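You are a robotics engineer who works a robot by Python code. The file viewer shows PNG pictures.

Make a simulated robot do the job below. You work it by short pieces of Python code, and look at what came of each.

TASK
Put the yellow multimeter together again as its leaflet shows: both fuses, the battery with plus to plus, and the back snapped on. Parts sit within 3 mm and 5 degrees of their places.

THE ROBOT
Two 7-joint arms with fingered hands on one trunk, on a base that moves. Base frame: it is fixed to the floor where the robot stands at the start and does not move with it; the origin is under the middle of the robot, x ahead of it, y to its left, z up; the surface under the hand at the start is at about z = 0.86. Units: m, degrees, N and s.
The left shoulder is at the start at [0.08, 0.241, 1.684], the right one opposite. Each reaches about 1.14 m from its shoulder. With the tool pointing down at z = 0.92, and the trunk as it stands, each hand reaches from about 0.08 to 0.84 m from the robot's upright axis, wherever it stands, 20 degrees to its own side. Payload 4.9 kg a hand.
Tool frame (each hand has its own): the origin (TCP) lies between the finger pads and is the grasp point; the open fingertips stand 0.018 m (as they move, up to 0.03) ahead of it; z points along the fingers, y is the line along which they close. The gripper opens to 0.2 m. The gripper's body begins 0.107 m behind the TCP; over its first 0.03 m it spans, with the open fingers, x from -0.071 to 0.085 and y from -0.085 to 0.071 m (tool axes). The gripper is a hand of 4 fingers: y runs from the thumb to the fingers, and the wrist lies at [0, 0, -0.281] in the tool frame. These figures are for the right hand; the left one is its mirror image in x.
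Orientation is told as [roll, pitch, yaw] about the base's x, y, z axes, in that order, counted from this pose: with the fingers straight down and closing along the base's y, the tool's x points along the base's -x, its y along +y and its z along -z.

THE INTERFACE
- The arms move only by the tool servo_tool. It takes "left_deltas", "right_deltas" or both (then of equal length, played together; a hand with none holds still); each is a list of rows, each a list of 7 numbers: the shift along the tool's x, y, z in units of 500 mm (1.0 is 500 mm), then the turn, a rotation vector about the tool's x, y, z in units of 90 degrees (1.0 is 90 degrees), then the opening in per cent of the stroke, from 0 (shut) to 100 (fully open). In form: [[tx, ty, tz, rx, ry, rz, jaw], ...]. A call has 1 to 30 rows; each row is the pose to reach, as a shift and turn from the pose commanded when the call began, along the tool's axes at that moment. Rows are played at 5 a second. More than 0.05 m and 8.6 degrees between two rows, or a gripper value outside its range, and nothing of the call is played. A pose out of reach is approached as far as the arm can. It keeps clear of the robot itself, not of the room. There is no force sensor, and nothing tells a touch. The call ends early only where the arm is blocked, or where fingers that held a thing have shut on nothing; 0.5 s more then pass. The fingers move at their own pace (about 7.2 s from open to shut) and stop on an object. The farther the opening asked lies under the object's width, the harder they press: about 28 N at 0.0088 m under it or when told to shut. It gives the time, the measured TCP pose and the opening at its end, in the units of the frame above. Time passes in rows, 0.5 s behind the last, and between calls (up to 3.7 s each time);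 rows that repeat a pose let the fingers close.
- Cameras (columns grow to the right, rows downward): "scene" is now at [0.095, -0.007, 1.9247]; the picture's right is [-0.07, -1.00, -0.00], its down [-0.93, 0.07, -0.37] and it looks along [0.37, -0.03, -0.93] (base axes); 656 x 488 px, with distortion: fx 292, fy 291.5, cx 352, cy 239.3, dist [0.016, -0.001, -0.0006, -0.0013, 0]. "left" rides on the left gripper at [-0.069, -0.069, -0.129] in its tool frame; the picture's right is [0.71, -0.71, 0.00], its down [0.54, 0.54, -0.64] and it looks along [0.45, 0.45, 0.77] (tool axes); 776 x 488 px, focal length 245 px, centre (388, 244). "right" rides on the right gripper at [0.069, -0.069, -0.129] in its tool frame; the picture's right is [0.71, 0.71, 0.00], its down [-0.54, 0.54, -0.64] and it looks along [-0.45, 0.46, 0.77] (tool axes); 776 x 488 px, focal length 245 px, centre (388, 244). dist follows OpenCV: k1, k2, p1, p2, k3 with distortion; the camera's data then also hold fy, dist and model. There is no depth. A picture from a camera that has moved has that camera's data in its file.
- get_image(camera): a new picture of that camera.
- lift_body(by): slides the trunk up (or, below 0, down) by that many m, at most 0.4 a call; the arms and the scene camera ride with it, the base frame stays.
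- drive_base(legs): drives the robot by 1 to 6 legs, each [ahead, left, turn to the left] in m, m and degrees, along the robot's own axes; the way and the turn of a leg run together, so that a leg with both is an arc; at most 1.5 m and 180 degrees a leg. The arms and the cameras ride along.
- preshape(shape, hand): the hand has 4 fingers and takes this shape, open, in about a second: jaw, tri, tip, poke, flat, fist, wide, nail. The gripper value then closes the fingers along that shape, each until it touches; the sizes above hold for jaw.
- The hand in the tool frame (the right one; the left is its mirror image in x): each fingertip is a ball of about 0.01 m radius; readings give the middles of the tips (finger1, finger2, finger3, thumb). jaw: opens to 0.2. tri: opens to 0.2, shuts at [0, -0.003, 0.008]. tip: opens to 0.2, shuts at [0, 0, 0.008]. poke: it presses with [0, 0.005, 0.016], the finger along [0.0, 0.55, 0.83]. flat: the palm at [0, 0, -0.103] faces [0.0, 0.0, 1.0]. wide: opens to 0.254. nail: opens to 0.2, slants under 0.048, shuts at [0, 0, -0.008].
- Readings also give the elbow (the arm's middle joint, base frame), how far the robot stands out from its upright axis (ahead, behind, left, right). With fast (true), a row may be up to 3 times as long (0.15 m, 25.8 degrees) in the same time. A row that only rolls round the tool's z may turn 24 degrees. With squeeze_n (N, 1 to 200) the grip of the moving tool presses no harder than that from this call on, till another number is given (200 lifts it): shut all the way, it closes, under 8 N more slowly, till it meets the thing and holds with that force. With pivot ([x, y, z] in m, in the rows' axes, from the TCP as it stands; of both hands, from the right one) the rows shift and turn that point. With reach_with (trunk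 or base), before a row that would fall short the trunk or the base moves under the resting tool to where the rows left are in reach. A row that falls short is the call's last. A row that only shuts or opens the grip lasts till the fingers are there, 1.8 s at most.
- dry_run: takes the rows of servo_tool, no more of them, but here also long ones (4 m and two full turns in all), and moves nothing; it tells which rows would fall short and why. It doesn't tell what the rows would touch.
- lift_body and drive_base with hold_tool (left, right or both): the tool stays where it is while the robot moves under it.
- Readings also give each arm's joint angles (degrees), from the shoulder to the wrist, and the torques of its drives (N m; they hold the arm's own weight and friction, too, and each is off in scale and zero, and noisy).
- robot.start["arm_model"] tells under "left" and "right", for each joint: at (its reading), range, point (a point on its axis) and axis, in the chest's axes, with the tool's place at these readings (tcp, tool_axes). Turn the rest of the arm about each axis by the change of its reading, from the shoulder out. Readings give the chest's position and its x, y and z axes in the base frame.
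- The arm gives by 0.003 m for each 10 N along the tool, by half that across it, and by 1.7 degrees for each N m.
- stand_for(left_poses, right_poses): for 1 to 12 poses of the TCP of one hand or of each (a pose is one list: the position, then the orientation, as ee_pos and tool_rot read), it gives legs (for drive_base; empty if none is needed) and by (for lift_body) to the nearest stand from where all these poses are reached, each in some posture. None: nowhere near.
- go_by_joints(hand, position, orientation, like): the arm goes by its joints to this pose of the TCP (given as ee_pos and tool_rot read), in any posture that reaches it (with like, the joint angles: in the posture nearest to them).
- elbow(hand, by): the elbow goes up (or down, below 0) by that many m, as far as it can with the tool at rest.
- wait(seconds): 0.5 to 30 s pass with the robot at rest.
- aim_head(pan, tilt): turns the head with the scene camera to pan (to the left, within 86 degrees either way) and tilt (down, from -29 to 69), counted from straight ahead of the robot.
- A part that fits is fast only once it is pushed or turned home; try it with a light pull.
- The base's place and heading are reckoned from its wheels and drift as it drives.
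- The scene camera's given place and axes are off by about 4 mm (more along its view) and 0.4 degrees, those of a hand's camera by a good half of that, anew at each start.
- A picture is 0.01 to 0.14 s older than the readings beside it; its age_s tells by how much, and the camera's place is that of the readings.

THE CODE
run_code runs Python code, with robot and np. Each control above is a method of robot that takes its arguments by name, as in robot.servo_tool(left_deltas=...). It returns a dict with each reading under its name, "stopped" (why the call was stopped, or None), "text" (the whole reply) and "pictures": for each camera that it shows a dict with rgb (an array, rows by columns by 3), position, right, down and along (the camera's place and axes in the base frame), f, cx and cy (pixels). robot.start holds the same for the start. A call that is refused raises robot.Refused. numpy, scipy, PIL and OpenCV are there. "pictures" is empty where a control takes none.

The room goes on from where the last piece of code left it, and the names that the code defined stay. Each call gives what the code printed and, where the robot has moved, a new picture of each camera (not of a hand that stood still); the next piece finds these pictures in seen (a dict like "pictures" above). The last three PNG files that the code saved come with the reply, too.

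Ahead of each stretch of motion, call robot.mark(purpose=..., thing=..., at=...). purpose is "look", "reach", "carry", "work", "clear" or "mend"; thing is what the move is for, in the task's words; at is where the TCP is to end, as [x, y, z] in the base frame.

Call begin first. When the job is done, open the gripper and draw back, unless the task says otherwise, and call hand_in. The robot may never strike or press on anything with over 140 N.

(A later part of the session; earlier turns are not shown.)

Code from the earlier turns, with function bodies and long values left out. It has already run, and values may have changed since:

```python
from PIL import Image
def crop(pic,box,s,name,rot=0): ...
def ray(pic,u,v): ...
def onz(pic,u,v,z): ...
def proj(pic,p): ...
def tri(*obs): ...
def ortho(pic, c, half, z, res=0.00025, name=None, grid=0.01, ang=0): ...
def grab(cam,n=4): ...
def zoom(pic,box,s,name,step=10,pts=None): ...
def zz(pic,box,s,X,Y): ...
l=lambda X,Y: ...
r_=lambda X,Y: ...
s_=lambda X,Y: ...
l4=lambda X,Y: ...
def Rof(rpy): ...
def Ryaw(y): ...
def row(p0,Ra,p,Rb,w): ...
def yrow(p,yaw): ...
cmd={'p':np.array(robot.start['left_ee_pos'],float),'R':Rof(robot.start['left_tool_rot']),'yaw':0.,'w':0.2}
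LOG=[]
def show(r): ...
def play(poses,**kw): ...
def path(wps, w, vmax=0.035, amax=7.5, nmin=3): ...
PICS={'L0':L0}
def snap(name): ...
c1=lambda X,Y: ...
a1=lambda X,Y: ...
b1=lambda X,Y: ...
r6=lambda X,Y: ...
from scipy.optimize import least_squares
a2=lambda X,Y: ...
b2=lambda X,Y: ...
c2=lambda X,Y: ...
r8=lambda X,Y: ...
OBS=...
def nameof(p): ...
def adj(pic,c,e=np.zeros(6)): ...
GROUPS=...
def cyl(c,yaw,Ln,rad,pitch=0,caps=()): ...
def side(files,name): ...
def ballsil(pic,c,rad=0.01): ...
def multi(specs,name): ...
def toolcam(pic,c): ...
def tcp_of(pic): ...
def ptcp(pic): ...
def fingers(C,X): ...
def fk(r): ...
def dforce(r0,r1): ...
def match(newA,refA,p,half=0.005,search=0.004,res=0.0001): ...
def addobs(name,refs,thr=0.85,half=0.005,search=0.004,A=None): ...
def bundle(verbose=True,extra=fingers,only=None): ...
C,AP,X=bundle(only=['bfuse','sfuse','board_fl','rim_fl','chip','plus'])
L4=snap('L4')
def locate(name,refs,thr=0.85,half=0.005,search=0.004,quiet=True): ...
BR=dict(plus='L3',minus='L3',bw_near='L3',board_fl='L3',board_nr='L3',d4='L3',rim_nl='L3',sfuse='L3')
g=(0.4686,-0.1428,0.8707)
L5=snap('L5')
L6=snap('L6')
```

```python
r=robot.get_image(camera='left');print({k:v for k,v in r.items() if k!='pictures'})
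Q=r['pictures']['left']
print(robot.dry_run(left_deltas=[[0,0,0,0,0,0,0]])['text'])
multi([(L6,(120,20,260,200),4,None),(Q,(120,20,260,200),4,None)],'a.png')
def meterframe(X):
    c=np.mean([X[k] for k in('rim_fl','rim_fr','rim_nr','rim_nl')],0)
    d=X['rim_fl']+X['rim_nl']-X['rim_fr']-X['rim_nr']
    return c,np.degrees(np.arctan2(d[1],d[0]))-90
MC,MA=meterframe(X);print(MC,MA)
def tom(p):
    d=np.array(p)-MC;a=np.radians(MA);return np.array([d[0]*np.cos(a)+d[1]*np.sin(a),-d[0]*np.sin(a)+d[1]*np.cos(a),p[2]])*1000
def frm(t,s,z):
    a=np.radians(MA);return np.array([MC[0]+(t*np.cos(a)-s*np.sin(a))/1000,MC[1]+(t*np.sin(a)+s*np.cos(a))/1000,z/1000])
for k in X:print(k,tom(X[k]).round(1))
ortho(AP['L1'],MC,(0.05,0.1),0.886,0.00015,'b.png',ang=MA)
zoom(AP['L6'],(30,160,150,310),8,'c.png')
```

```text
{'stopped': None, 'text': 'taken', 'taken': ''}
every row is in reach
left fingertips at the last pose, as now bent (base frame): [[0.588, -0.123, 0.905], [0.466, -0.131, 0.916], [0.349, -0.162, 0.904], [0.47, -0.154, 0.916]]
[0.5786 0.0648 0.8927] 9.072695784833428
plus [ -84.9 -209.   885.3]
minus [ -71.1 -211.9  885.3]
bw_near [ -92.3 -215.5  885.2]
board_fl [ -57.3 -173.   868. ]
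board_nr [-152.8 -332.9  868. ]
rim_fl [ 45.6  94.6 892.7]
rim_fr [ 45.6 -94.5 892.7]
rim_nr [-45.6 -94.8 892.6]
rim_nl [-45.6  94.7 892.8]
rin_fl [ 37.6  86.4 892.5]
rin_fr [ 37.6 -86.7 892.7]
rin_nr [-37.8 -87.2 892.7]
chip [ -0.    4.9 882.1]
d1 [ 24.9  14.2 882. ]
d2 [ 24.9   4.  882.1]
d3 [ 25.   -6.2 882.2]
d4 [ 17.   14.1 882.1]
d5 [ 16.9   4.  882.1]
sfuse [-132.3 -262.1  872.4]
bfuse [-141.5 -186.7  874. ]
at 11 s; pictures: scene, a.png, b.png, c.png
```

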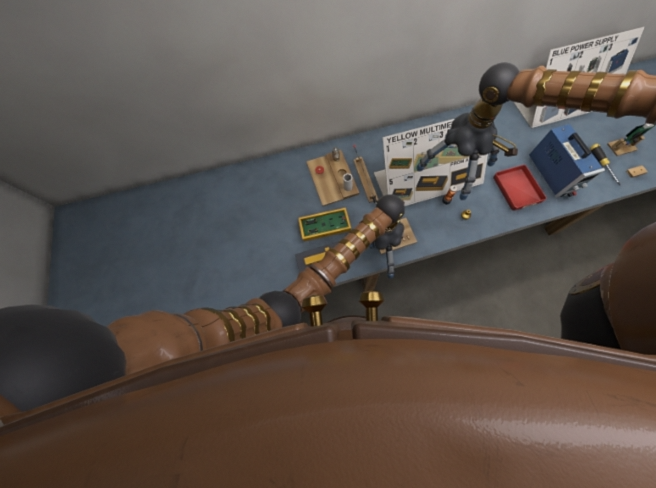

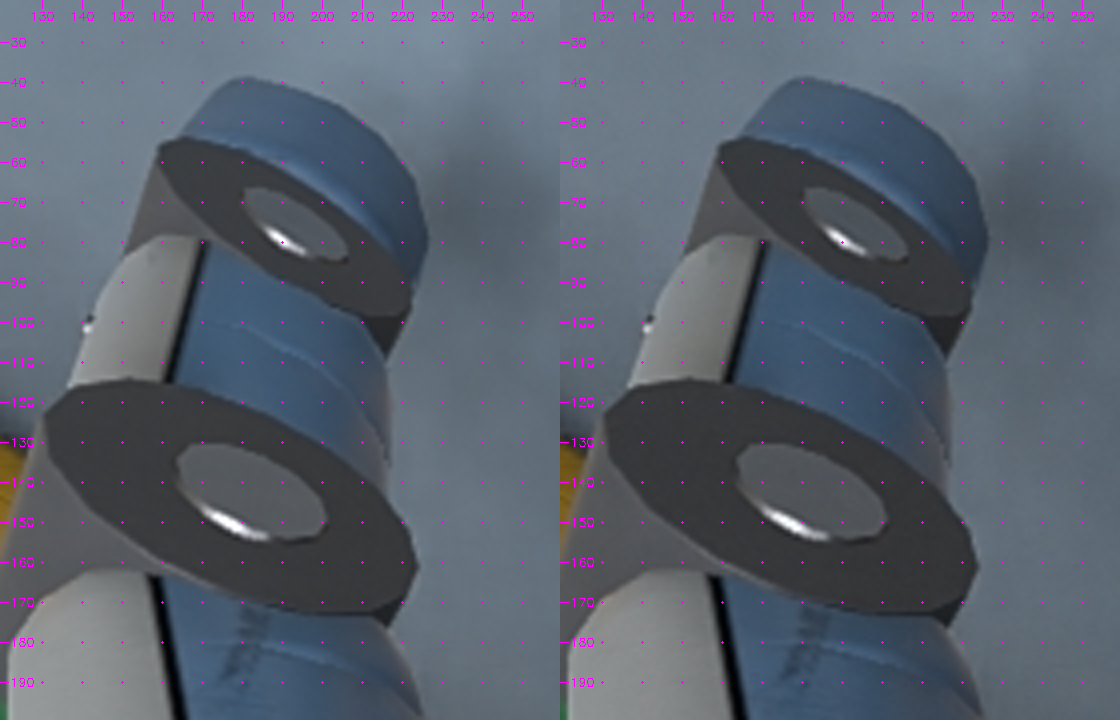

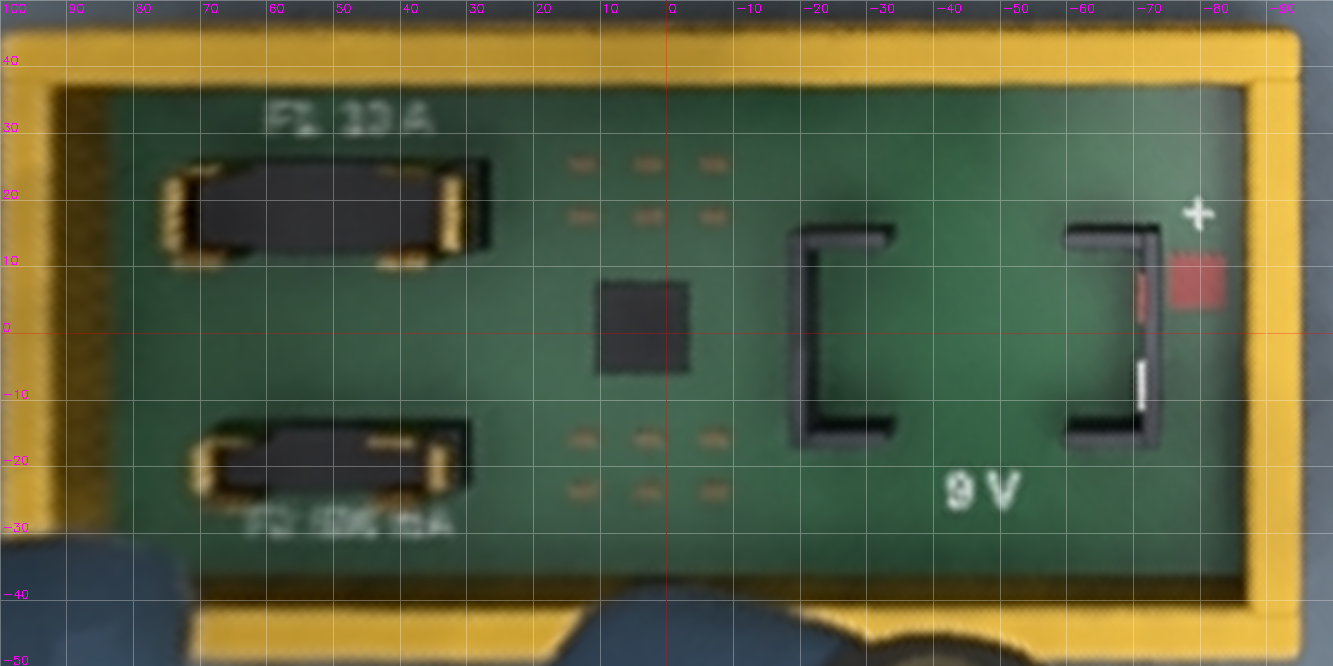

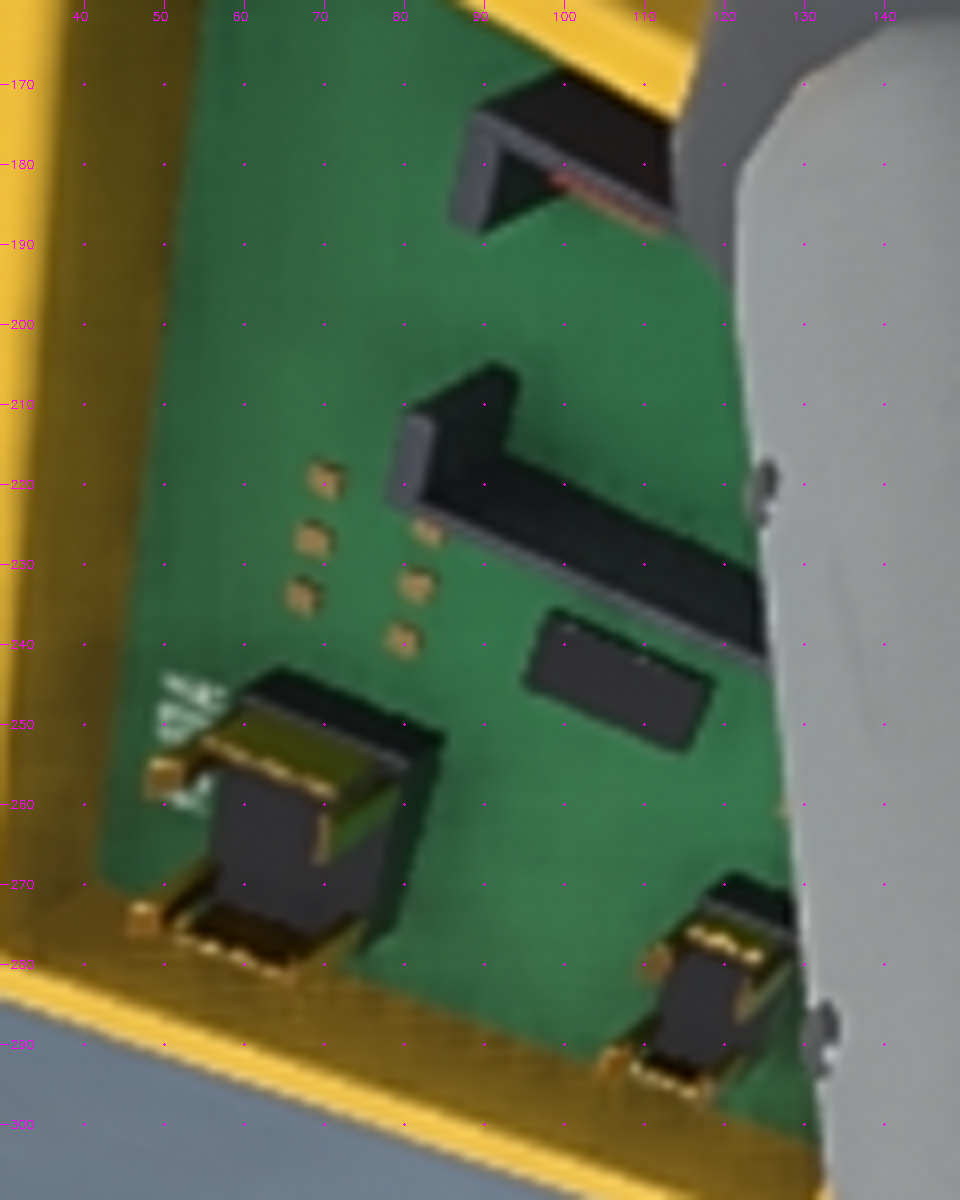

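```python
def Z(n,box,s): return lambda X_,Y_:zz(AP[n],box,s,X_,Y_)
z0=Z('L0',(430,60),9);z1=Z('L1',(280,140),6);z1b=Z('L1',(360,30),8);z3=Z('L3',(0,180),7);z6=Z('L6',(30,160),8);z04=Z('L0',(420,0),4)
def T_(n,*o):
    p,e=tri(*o);print(n,tom(p).round(1),e)
T_('big stop R',z0(531,321),z1(390,290),z6(270,768),z3(100,764))
T_('big stop L',z0(313,577),z1(258,452),z6(232,954),z3(92,927))
T_('clip far R',z0(476,329),z6(165,773))
T_('clip far L',z0(317,512),z6(142,917),z1(243,420))
T_('clip near R',z0(533,398),z6(323,838),z1(402,347))
T_('base far R bottom',z0(487,269),z6(282,667),z1(365,238))
T_('base near R bottom',z6(445,733),z1(436,290))
T_('small stop R',z0(679,511),z1(563,428),z6(725,946),z3(593,914))
T_('small stop L',z0(492,709),z1(449,549),z6(668,1082),z3(555,1034))
T_('small clip far R',z0(633,527),z1(523,441),z6(652,962))
T_('small clip far L',z0(503,672),z1(447,520),z6(612,1062))
T_('bay far L top outer',z1b(156,962),z6(386,500),z3(171,518),z04(411,235))
T_('bay far R top outer',z1b(507,535),z6(474,108),z3(192,147))
T_('bay near L top outer',z1b(370,1145),z3(622,688))
T=toolcam(L6,C[0])
zoom(T,(350,195,425,265),14,'a.png',pts=cyl((0.0003,0.0005,-0.0015),0,0.038,0.00515,caps=(-.012,.012)))
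```

```text
big stop R [ 19.   29.3 891.2] [0.2, 0.3, 0.1, 0.1]
big stop L [ 19.2  70.3 890.9] [0.6, 0.4, 0.1, 0.2]
clip far R [ 25.3  34.7 893. ] [0.3, 0.3]
clip far L [ 25.4  64.2 893.2] [0.3, 0.0, 0.3]
clip near R [ 12.4  35.4 893.1] [0.7, 0.7, 0.2]
base far R bottom [ 25.7  28.3 881.8] [0.2, 0.2, 0.3]
base near R bottom [ 12.   28.6 881.5] [0.5, 0.5]
small stop R [-19.   32.5 889.1] [0.4, 0.2, 0.1, 0.3]
small stop L [-19.1  67.4 888.8] [0.2, 0.4, 0.1, 0.1]
small clip far R [-14.4  38.  891.2] [0.2, 0.1, 0.1]
small clip far L [-14.7  62.  890.8] [1.0, 1.4, 0.6]
bay far L top outer [ 16.1 -19.4 889.4] [0.8, 0.1, 0.3, 0.7]
bay far R top outer [ 15.9 -73.7 890. ] [0.1, 0.2, 0.1]
bay near L top outer [-16.  -20.1 889.9] [0.0, 0.0]
at 11 s; pictures: a.png
```

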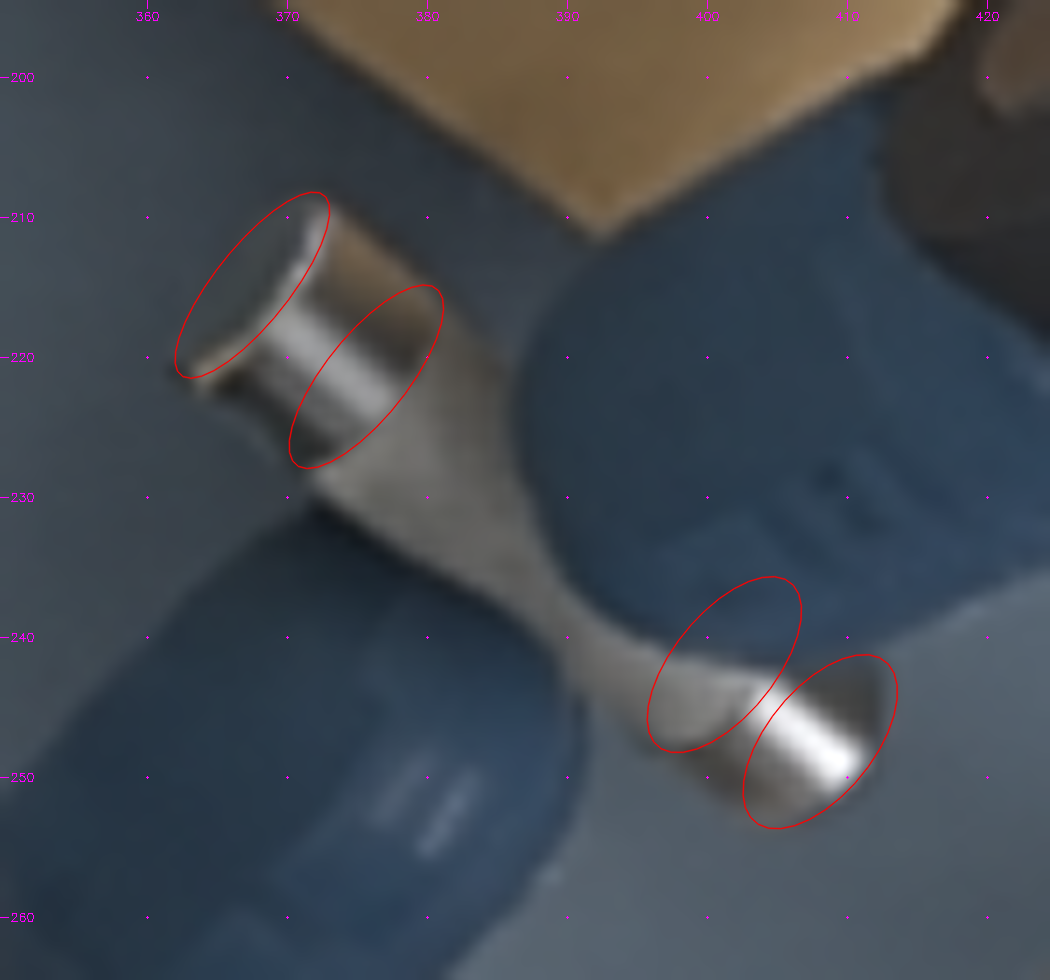

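```python
OBS.pop('sfuse');OBS.pop('bfuse')
H=frm(19,49.8,911);print(H)
r=play(path([((0.49,-0.09,0.932),-8),((0.575,0.085,0.93),-72),(H,MA-90)],0.0))
L7=snap('L7');print(ptcp(L7))
zoom(L7,(300,120,480,300),6,'a.png')
ortho(adj(L7,C[0]),MC,(0.05,0.1),0.882,0.00015,'b.png',ang=MA)
```

```text
[0.5895 0.1169 0.911 ]
t 14.8 stop None pos [0.586, 0.1172, 0.9124] rot [0.0, 0.1, -80.6] w 0.0035
 tips [[-0.122, -0.0004, 0.0035], [0.0, 0.0121, -0.0075], [0.1211, -0.0006, 0.0035], [-0.0002, -0.0127, -0.0074]]
 q [-6.6, 8.3, -8.2, 80.2, 1.2, -88.1, 24.1] tau [-1.49, 18.71, 2.81, 14.36, -0.07, 0.03, -0.32] chest [0.007, -0.0022, 1.684] base [-0.0026, -0.0015, 0.1]
(array([0.5863, 0.1164, 0.9122]), array([ -0.  ,   0.  , -80.64]))
at 15 s; pictures: scene, left, a.png, b.png
```

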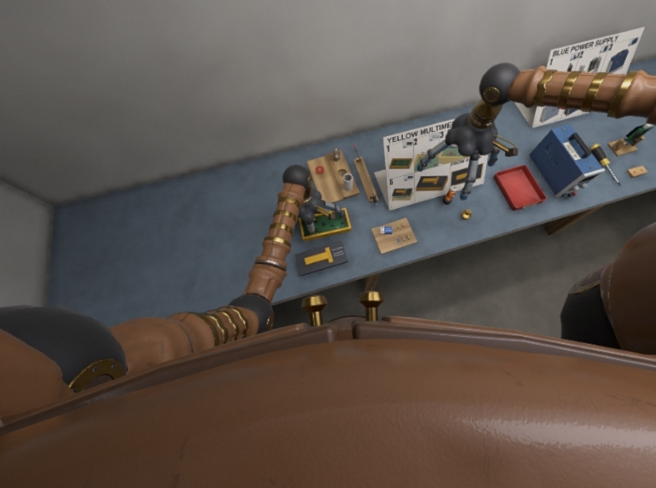

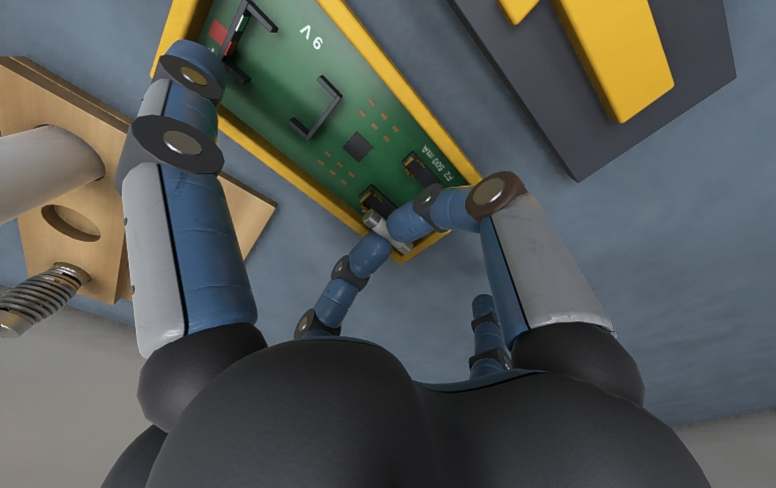

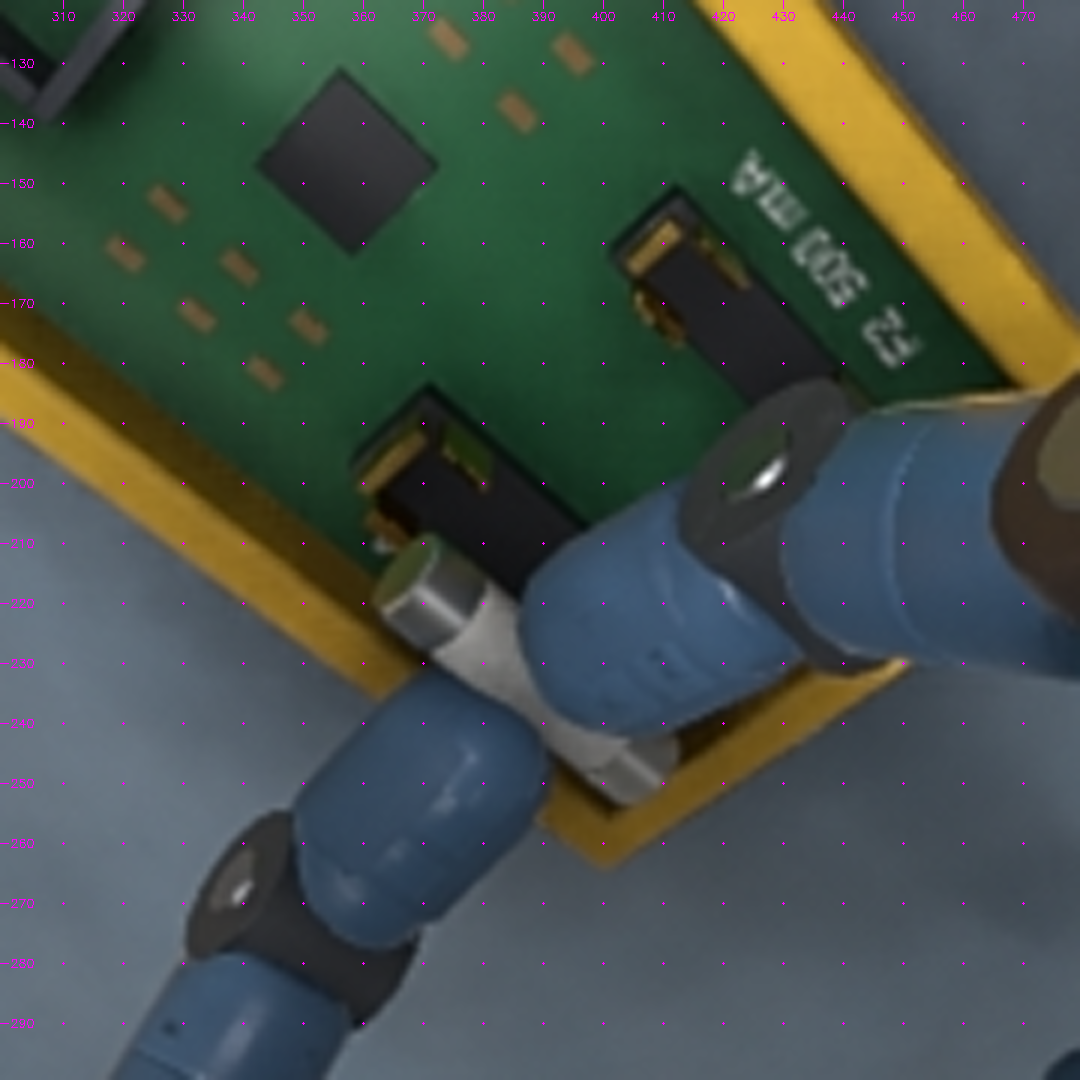

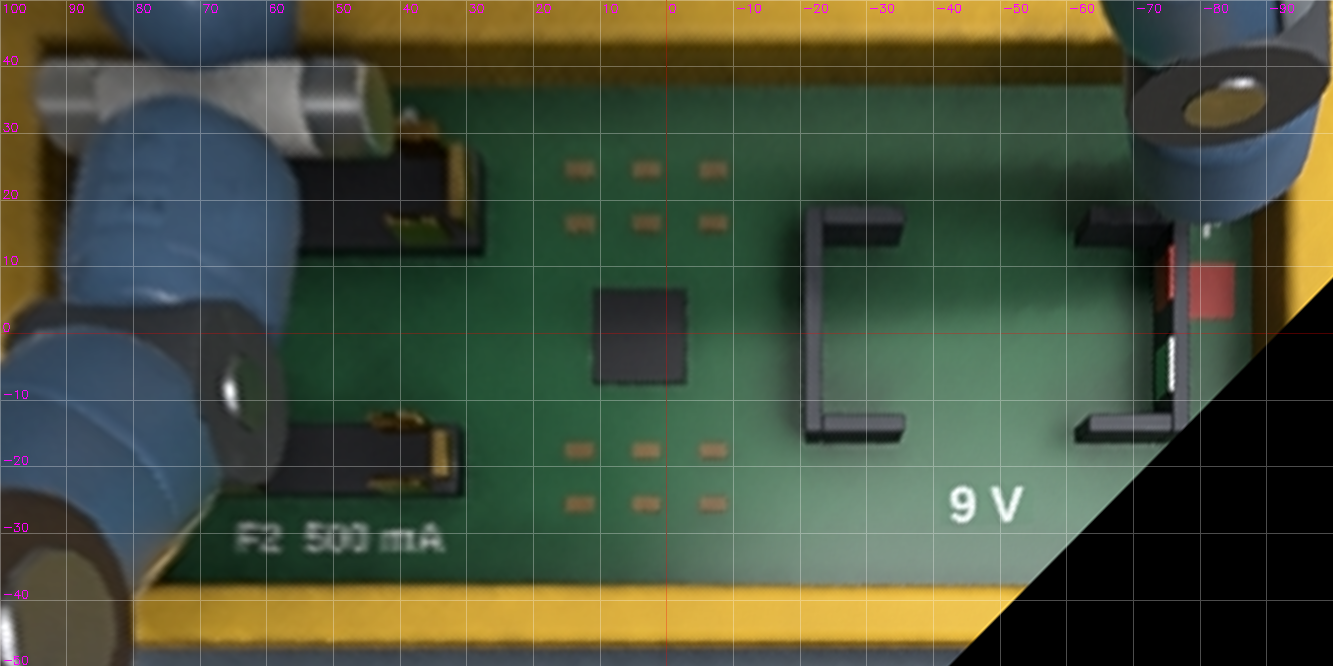

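```python
A7=adj(L7,C[0])
def o2p(Xp,Yp,z=882): return frm(50-(Yp+.0)*.15,100-(Xp+.0)*.15,z)
def centroid(A,p,half,fn):
    res=0.00005
    for _ in range(2):
        im=ortho(A,p[:2],half,p[2],res,grid=0).astype(float);v=fn(im);v=v-(np.percentile(v,20)+np.percentile(v,98))/2;w=np.clip(v/ (v.max()*.5),0,1)
        i,j=np.indices(w.shape);p=np.array([p[0]+half-((w*i).sum()/w.sum()+.5)*res,p[1]+half-((w*j).sum()/w.sum()+.5)*res,p[2]])
    return p
redf=lambda im:im[...,0]-0.5*im[...,1]
F7={'d1':(579,170),'d2':(646,170),'d3':(713,170),'d4':(579,223),'d5':(646,223),'d6':(713,223),'e1':(579,450),'e2':(646,450),'e3':(713,450),'e4':(579,504),'e5':(646,504),'e6':(713,504)}
P7={k:centroid(A7,o2p(*v),0.004,redf) for k,v in F7.items()}
P7['chip']=centroid(A7,o2p(639,336),0.011,lambda im:im[...,0]+im[...,2]-2*im[...,1])
P7['9v']=o2p(985,504);P7['red']=o2p(1215,290);P7['f2']=o2p(400,539)
AP['L7']=A7
for k,p in P7.items():
    OBS[k]=[(L7,*proj(A7,p)[0])];X[k]=p
for n in('L0','L1','L2','L3','L6'):
    for k in P7:
        uv,v,d=match(AP[n],A7,P7[k],0.01 if k=='chip' else 0.004 if k[0] in'de' else 0.005,0.003)
        if v>0.85 and k!='red' and 2<uv[0]<774 and 2<uv[1]<486: OBS[k].append((PICS[n],*uv));print(n,k,round(v,2),d.round(1),end=' | ')
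    print()
for k in list(OBS):
    if len(OBS[k])<2:OBS.pop(k)
addobs('L6',dict(plus='L2',minus='L2',board_fl='L2',board_nr='L2'))
z7=lambda X_,Y_:zz(L7,(300,120),6,X_,Y_)
raw=lambda o:(PICS[[k for k,v in AP.items() if v is o[0]][0]],o[1],o[2])
OBS['rim_fl'].append(z7(606,873));OBS['rin_fl'].append(z7(612,816))
OBS['bstopR']=[raw(z0(531,321)),raw(z1(390,290)),raw(z6(270,768)),raw(z3(100,764)),z7(394,464)]
OBS['sstopR']=[raw(z0(679,511)),raw(z1(563,428)),raw(z6(725,946)),raw(z3(593,914)),z7(654,247)]
OBS['bstopL']=[raw(o) for o in(z0(313,577),z1(258,452),z6(232,954),z3(92,927))]
OBS['sstopL']=[raw(o) for o in(z0(492,709),z1(449,549),z6(668,1082),z3(555,1034))]
GROUPS[1]=[k for k in F7]+['9v','f2']
C,AP,X=bundle(only=['board_fl','plus'])
MC,MA=meterframe(X);print(MC,MA)
for k in X:print(k,tom(X[k]).round(1))
```

```text
L0 d1 0.92 [-0.2  1. ] | L0 d2 0.9 [-0.5  0.8] | L0 d4 0.88 [-0.2  0.9] | L0 d5 0.91 [-0.3  0.9] | L0 e1 0.87 [-0.2  0.9] | L0 e2 0.88 [-0.2  1.1] | 
L1 d2 0.9 [-0.2  1.3] | L1 d4 0.91 [-0.1  1.4] | L1 d5 0.86 [-0.1  1.2] | L1 d6 0.88 [-0.2  1.4] | L1 e1 0.9 [0.  1.2] | L1 e2 0.88 [0.  1.4] | L1 e4 0.9 [0.2 1.2] | L1 9v 0.88 [0.5 1.2] | 
L2 d1 0.9 [0.3 1.6] | L2 d2 0.9 [0.3 1.4] | L2 d3 0.87 [0.4 1.4] | L2 d4 0.91 [0.4 1.5] | L2 d5 0.91 [0.3 1.6] | 
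L3 d4 0.86 [0.3 1.5] | L3 e1 0.91 [0.2 1.3] | 
L6 d1 0.86 [0.3 1.6] | L6 d2 0.91 [0.3 1.4] | L6 d3 0.85 [0.4 1.3] | L6 d4 0.92 [0.3 1.4] | L6 d5 0.91 [0.3 1.4] | 
plus [346.3 131.2] 1.0 [-0.9  0.5] 
minus [330.4 108.9] 1.0 [-0.9  0.5] 
board_fl [282.6 132.8] 0.99 [-0.8  0.5] 
board_nr [593.9  44.7] 1.0 [-0.7  0.4] 
L0 rms px 0.25 e [ 0.5 -0.2 -0.1] [-0.07 -0.01 -0.04] (array([0.6516, 0.216 , 1.121 ]), array([-0.04,  0.  , -0.09]))
L1 rms px 0.21 e [ 0.4  0.7 -0.1] [0.07 0.04 0.03] (array([0.5738, 0.0557, 0.976 ]), array([-0.12, -0.21,  4.2 ]))
L2 rms px 0.13 e [ 0.1  0.6 -0.7] [0.03 0.03 0.01] (array([ 0.4679, -0.1427,  0.9045]), array([0.18, 0.34, 9.18]))
L3 rms px 0.11 e [-0.5 -0.2  0.5] [ 0.03 -0.    0.07] (array([ 0.4679, -0.1408,  0.872 ]), array([0.08, 0.17, 9.16]))
L6 rms px 0.09 e [ 0.3 -0.1 -0.1] [-0.07 -0.07 -0.04] (array([ 0.4675, -0.1427,  0.9079]), array([-0.04,  0.13,  9.13]))
L7 rms px 0.13 e [-0.1  0.7 -0.2] [ 0.01  0.03 -0.02] (array([0.5861, 0.1171, 0.912 ]), array([ -0.03,   0.01, -80.66]))
R0 rms px 0.13 e [-0.  0. -0.] [-0.    0.01  0.01] 
S0 rms px 0.3 e [ 0.  0. -0.] [ 0.    0.01 -0.02] 
L [ 0.2677  1.8023 -0.8865] [ 0.1312 -0.2515 -0.1709]
R [ 0.7787 -0.24    0.9128] [ 0.0541  0.052  -0.0222]
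S [-0.374  -0.7445  8.77  ] [-0.1059  0.0268  0.3253]
sd L [0.3699 0.6733 0.8445] [0.1025 0.0954 0.0756] [-0.0682 -0.0686 -0.1308]
plus [ 0.5269 -0.1547  0.8851]
board_fl [ 0.5486 -0.1148  0.8678]
[0.578  0.0649 0.8926] 9.01462069161849
plus [ -84.9 -208.9  885.1]
minus [ -71.2 -211.8  885.1]
bw_near [ -92.3 -215.4  885. ]
board_fl [ -57.3 -172.9  867.8]
board_nr [-152.8 -332.8  867.8]
rim_fl [ 45.5  94.5 892.7]
rim_fr [ 45.5 -94.4 892.6]
rim_nr [-45.5 -94.7 892.5]
rim_nl [-45.5  94.6 892.7]
rin_fl [ 37.6  86.7 892.5]
rin_fr [ 37.6 -86.7 892.6]
rin_nr [-37.7 -87.1 892.6]
d1 [ 24.8  13.9 882.3]
d2 [ 24.8   3.9 882.3]
d3 [ 24.9  -6.1 882.2]
d4 [ 16.8  13.9 882.3]
d5 [ 16.8   3.8 882.3]
d6 [ 16.7  -6.  882.4]
e1 [-17.2  13.9 882.2]
e2 [-17.2   4.  882.3]
e4 [-25.1  14.  882.3]
9v [-25.  -46.6 882.2]
bstopR [ 19.   29.5 891.1]
sstopR [-19.   32.5 888.9]
bstopL [ 19.3  70.2 891. ]
sstopL [-19.1  67.4 888.8]
at 15 s; pictures: none, as the robot has not moved
```

```python
T=toolcam(L7,C[0])
def enh(pic,g=0.6):
    q=dict(pic);q['rgb']=(255*(pic['rgb']/255.)**g).astype(np.uint8);return q
m=cyl((0.0002,0.0009,-0.0013),-0.7,0.038,0.00515,caps=(-.012,.012))
multi([(enh(T),(355,203,420,260),10,m),(enh(toolcam(L5,C[0])),(355,203,420,260),10,m)],'a.png')
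ortho(enh(T),(0,0),(0.024,0.014),-0.0013,0.00005,'b.png',grid=0.002)
print(tom(np.array([0.5861, 0.1171, 0.912 ])))
```

```text
[ 16.1429  50.3005 912.    ]
at 15 s; pictures: a.png, b.png
```

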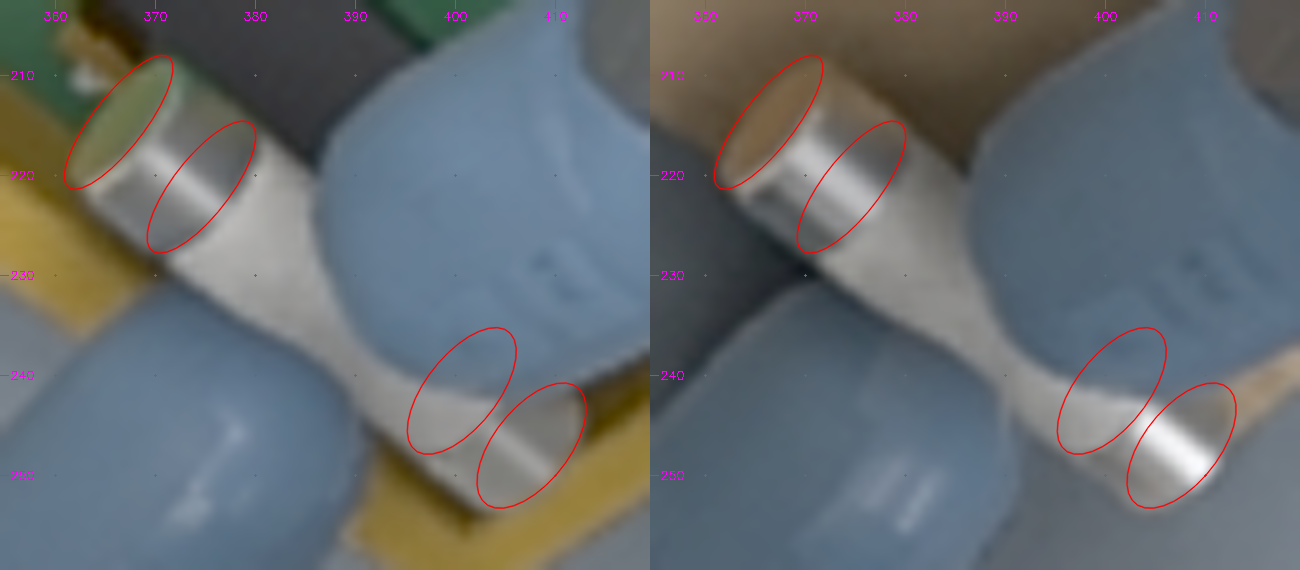

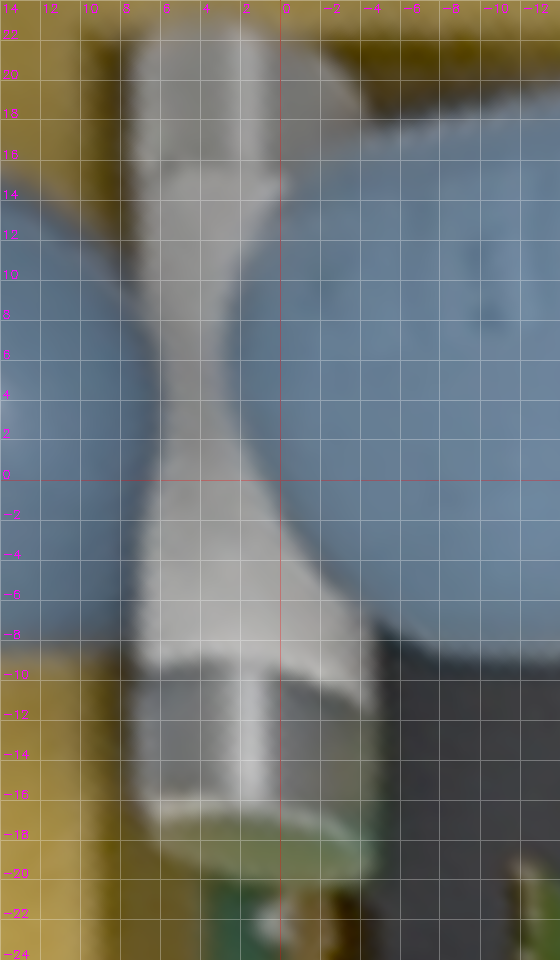

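```python
BR.pop('sfuse',None)
locate('L4',BR);locate('L5',BR)
for i,n in enumerate(('L3','L4','L5')):
    ortho(enh(AP[n]),(0.4677,-0.1417),(0.024,0.012),0.873,0.00005,f'/tmp/o{i}.bmp',grid=0.002,ang=9.1)
side([f'/tmp/o{i}.bmp' for i in range(3)],'a.png')
```

```text
L4 7 pts rms 0.11 e [-0.5  0.5 -0.1] tcp (array([ 0.4682, -0.1427,  0.8702]), array([0.02, 0.16, 9.13]))
L5 7 pts rms 0.12 e [ 0.   1.6 -0.3] tcp (array([ 0.4682, -0.1427,  0.8718]), array([0.01, 0.14, 9.15]))
at 15 s; pictures: a.png
```

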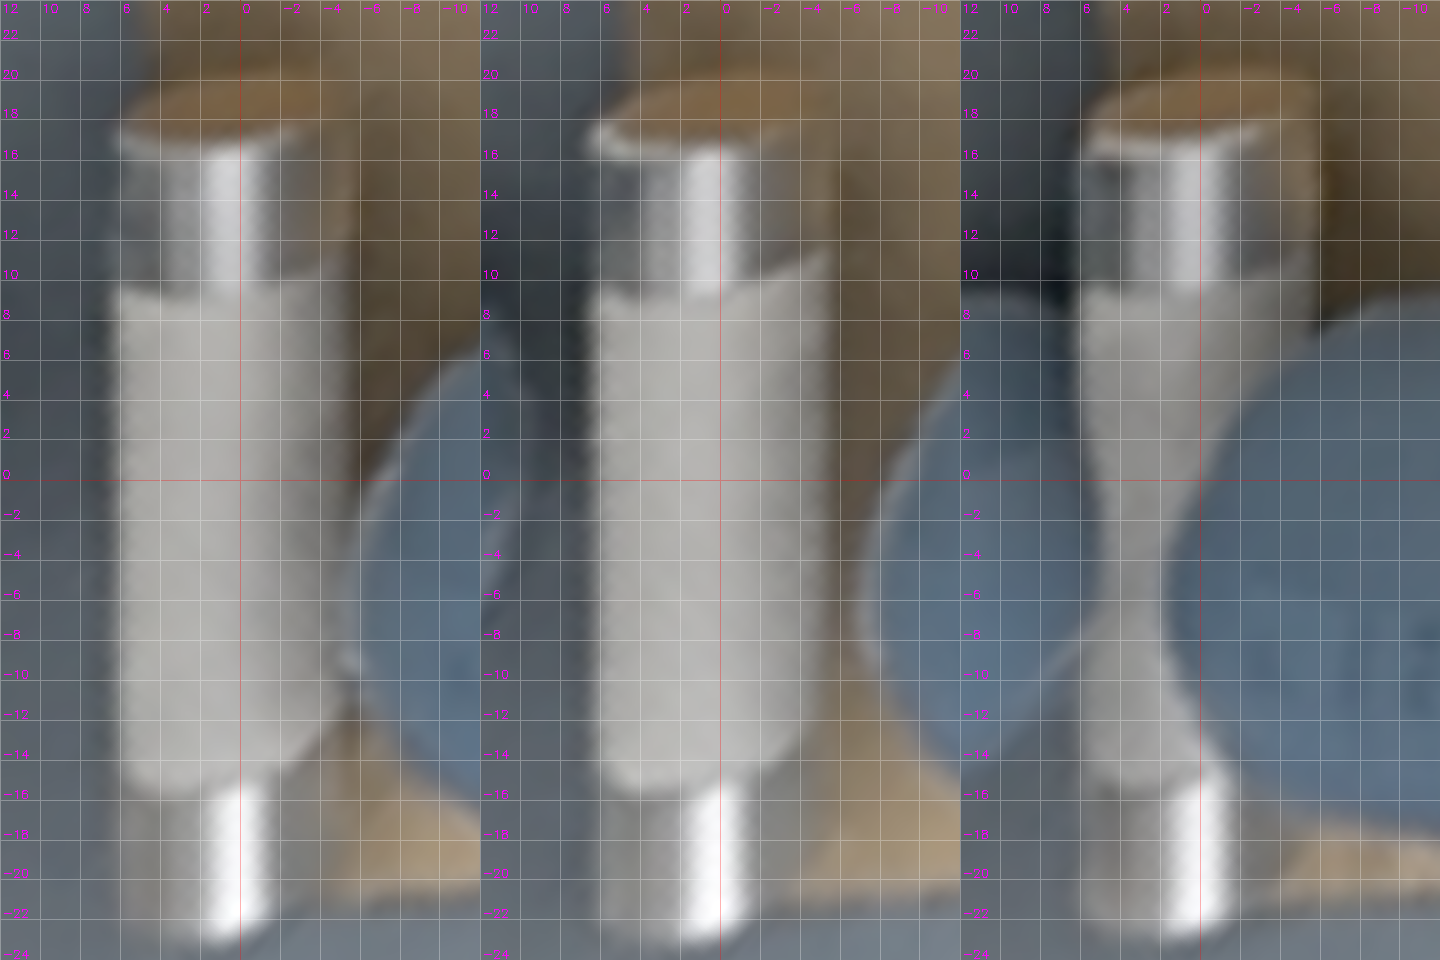

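```python
def dm(dt,ds,dz):
    a=np.radians(MA);return np.array([dt*np.cos(a)-ds*np.sin(a),dt*np.sin(a)+ds*np.cos(a),dz])/1000
def rel(d,n=2,dyaw=0,w=None,**kw):
    p0=cmd['p'].copy();y0=cmd['yaw'];w=cmd['w'] if w is None else w
    return play([(p0+np.array(d)*(i+1)/n,y0+dyaw*(i+1)/n,w) for i in range(n)],**kw)
A7=AP['L7']
MF={k:(onz(A7,*proj(adj(L7,C[0]),X[k])[0],X[k][2]) if False else X[k]) for k in('d1','d2','d3','d4','d5','d6','e1','e2','e4','9v')}
for k,(t,s,z) in dict(chip=(0,4,883),e3=(-17,-6,882.3),e5=(-25,4,882.3),e6=(-25,-6,882.3),f2=(-30,40,882),bayFL=(14.8,-21,889.8),bayNL=(-14.8,-21,889.8)).items(): X[k]=frm(t,s,z)
MR={k:'L7' for k in list(MF)+['e3','e5','e6','f2','rim_fl']}
r=rel(dm(1.6,-1.15,-6),2,-0.34)
L8=snap('L8');t=locate('L8',MR,half=0.004,search=0.003);print(tom(t[0]))
zoom(enh(L8),(340,170,440,270),10,'a.png')
```

```text
t 15.7 stop None pos [0.5894, 0.1165, 0.9061] rot [0.1, 0.1, -81.0] w 0.0035
 tips [[-0.122, -0.0004, 0.0035], [0.0, 0.0121, -0.0075], [0.1211, -0.0006, 0.0035], [-0.0002, -0.0127, -0.0074]]
 q [-6.7, 8.8, -8.3, 78.6, 1.2, -87.1, 23.7] tau [-1.4, 19.72, 3.13, 14.9, -0.27, 0.09, -0.36] chest [0.007, -0.0024, 1.684] base [-0.0026, -0.0015, 0.1]
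L8 15 pts rms 0.08 e [1.5 1.1 0.9] tcp (array([0.5893, 0.1159, 0.9061]), array([  0.11,   0.14, -81.2 ]))
[ 19.0785  48.6169 906.1249]
at 16 s; pictures: scene, left, a.png
```

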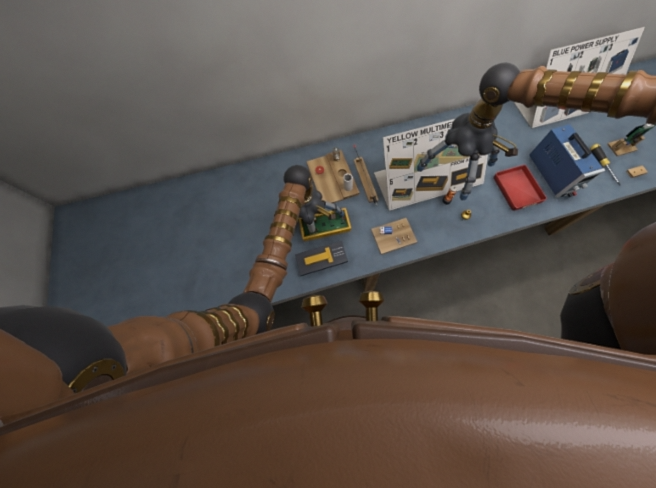

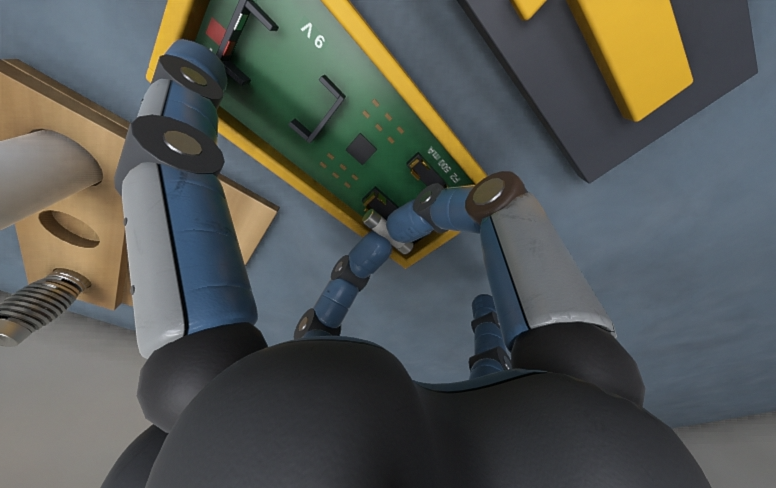

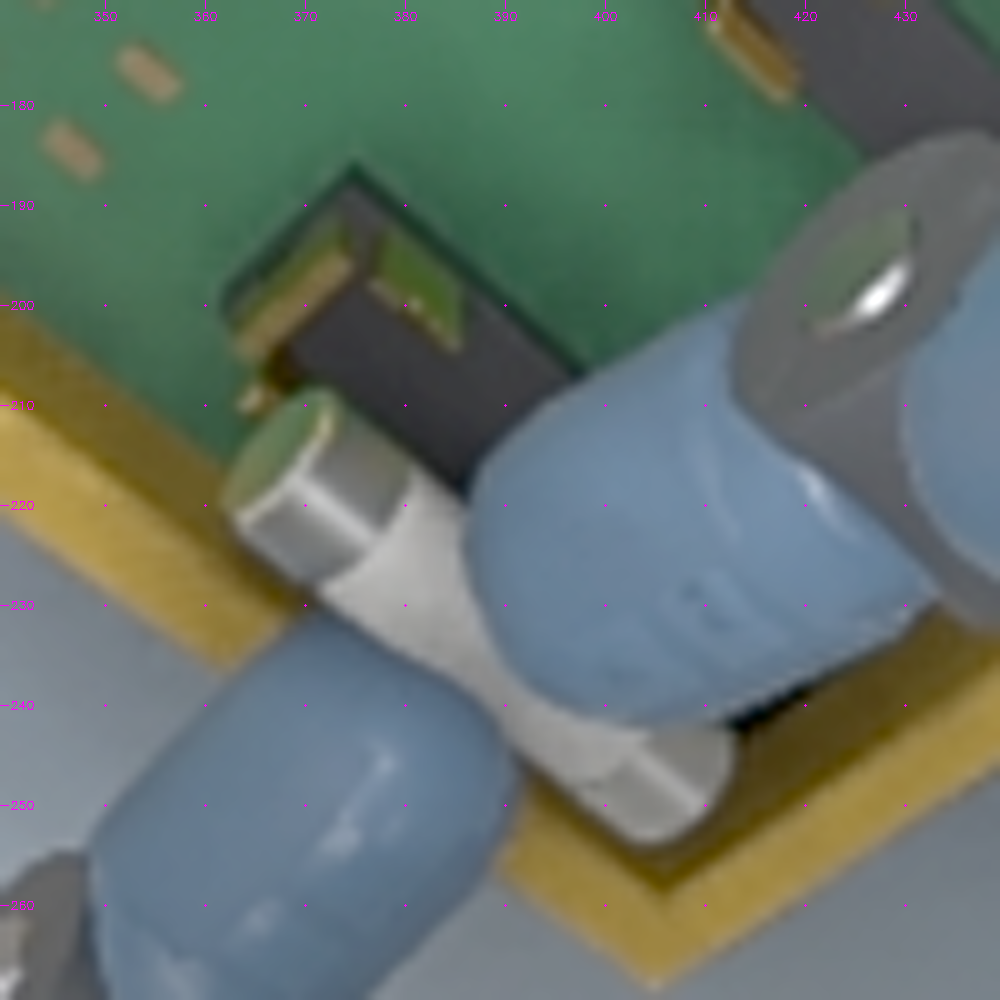

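```python
r=rel(dm(-1.1,0.4,-2.5),2,0.1,squeeze_n=8)
L9=snap('L9');t=locate('L9',MR,half=0.004,search=0.003);print(tom(t[0]))
zoom(enh(L9),(340,170,440,270),10,'a.png')
```

```text
t 16.4 stop None pos [0.5896, 0.1172, 0.9017] rot [0.1, 0.1, -81.0] w 0.0032
 tips [[-0.1266, 0.0004, -0.0002], [-0.0004, 0.0118, -0.0066], [0.1279, 0.0003, 0.0016], [-0.0001, -0.0115, -0.0078]]
 q [-6.7, 8.7, -8.3, 78.5, 1.1, -86.8, 23.7] tau [-1.56, 18.99, 3.37, 14.73, -0.21, 0.07, -0.39] chest [0.0069, -0.0024, 1.684] base [-0.0026, -0.0015, 0.1]
L9 15 pts rms 0.1 e [-0.  -0.3 -0. ] tcp (array([0.5878, 0.1164, 0.9036]), array([ -0.01,   0.16, -81.1 ]))
[ 17.7073  49.346  903.5597]
at 16 s; pictures: scene, a.png
```

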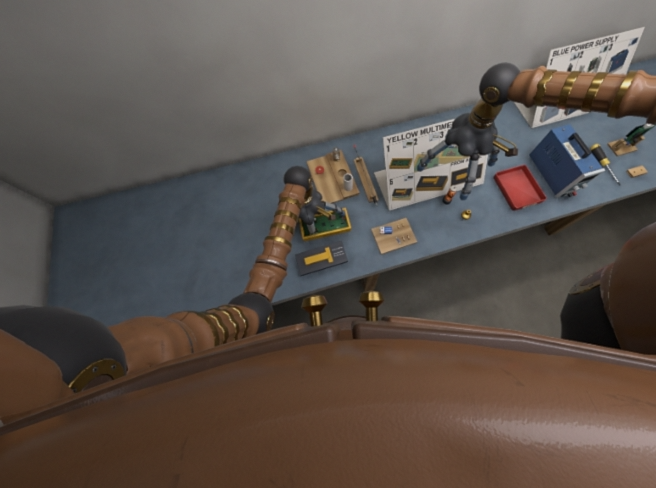

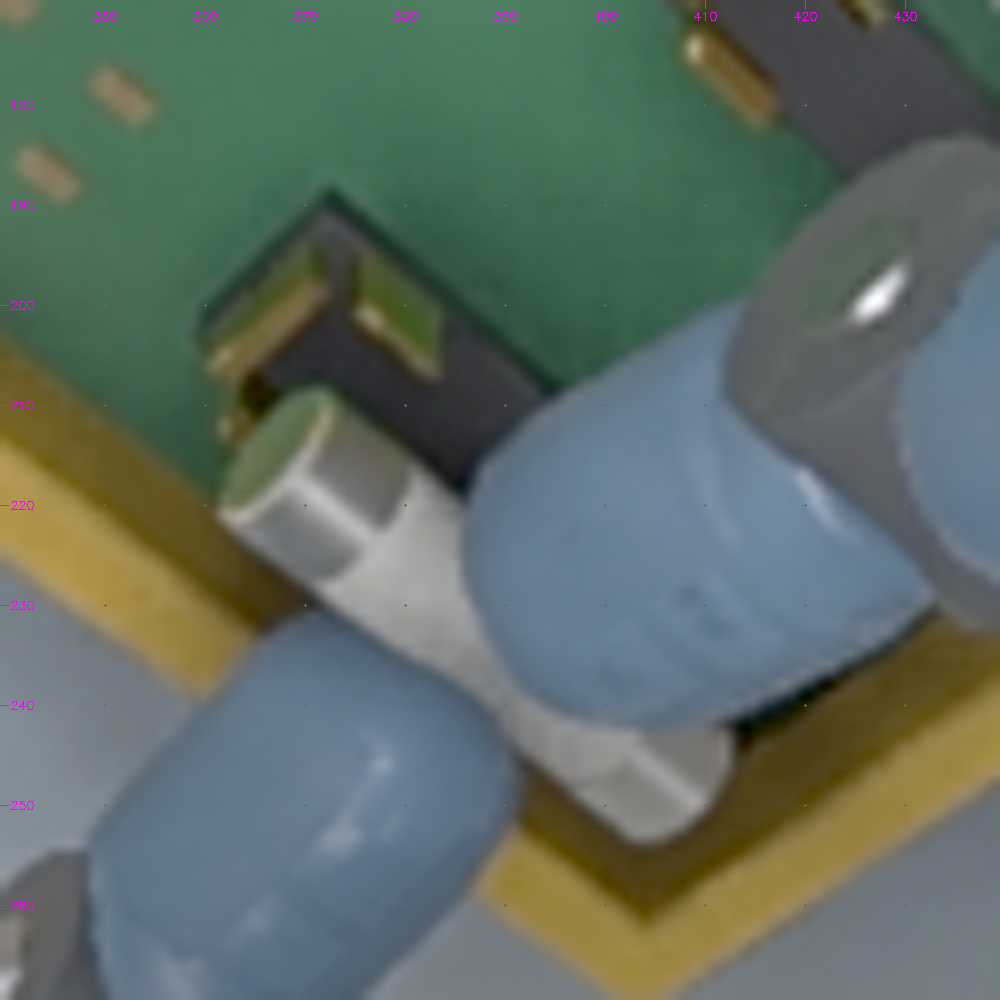

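```python
r=rel(dm(0,-0.1,-4.5),3,0,squeeze_n=16)
print(dforce(LOG[-2],LOG[-1]))
L10=snap('L10');t=locate('L10',MR,half=0.004,search=0.003);print(tom(t[0]))
zoom(enh(L10),(340,170,440,270),10,'a.png')
ortho(enh(toolcam(L10,C[0])),(0,0),(0.024,0.014),-0.0008,0.00005,'b.png',grid=0.002)
Image.fromarray(L10['rgb']).save('c.png')
```

```text
t 17.3 stop None pos [0.5892, 0.1174, 0.8992] rot [0.1, 0.1, -81.0] w 0.0032
 tips [[-0.1348, 0.0005, -0.004], [-0.0004, 0.0118, -0.0066], [0.1349, 0.0002, -0.0036], [-0.0001, -0.0115, -0.0078]]
 q [-6.7, 9.0, -8.3, 77.5, 1.2, -86.1, 23.7] tau [-1.5, 18.97, 3.17, 14.55, -0.03, 0.09, -0.39] chest [0.0067, -0.0024, 1.684] base [-0.0026, -0.0015, 0.1]
[0.  0.5 0.3]
L10 15 pts rms 0.08 e [-0.8  0.6 -0.1] tcp (array([0.589 , 0.1162, 0.8991]), array([ -0.01,   0.15, -81.17]))
[ 18.8781  48.9836 899.1345]
at 17 s; pictures: scene, left, a.png, b.png, c.png
```

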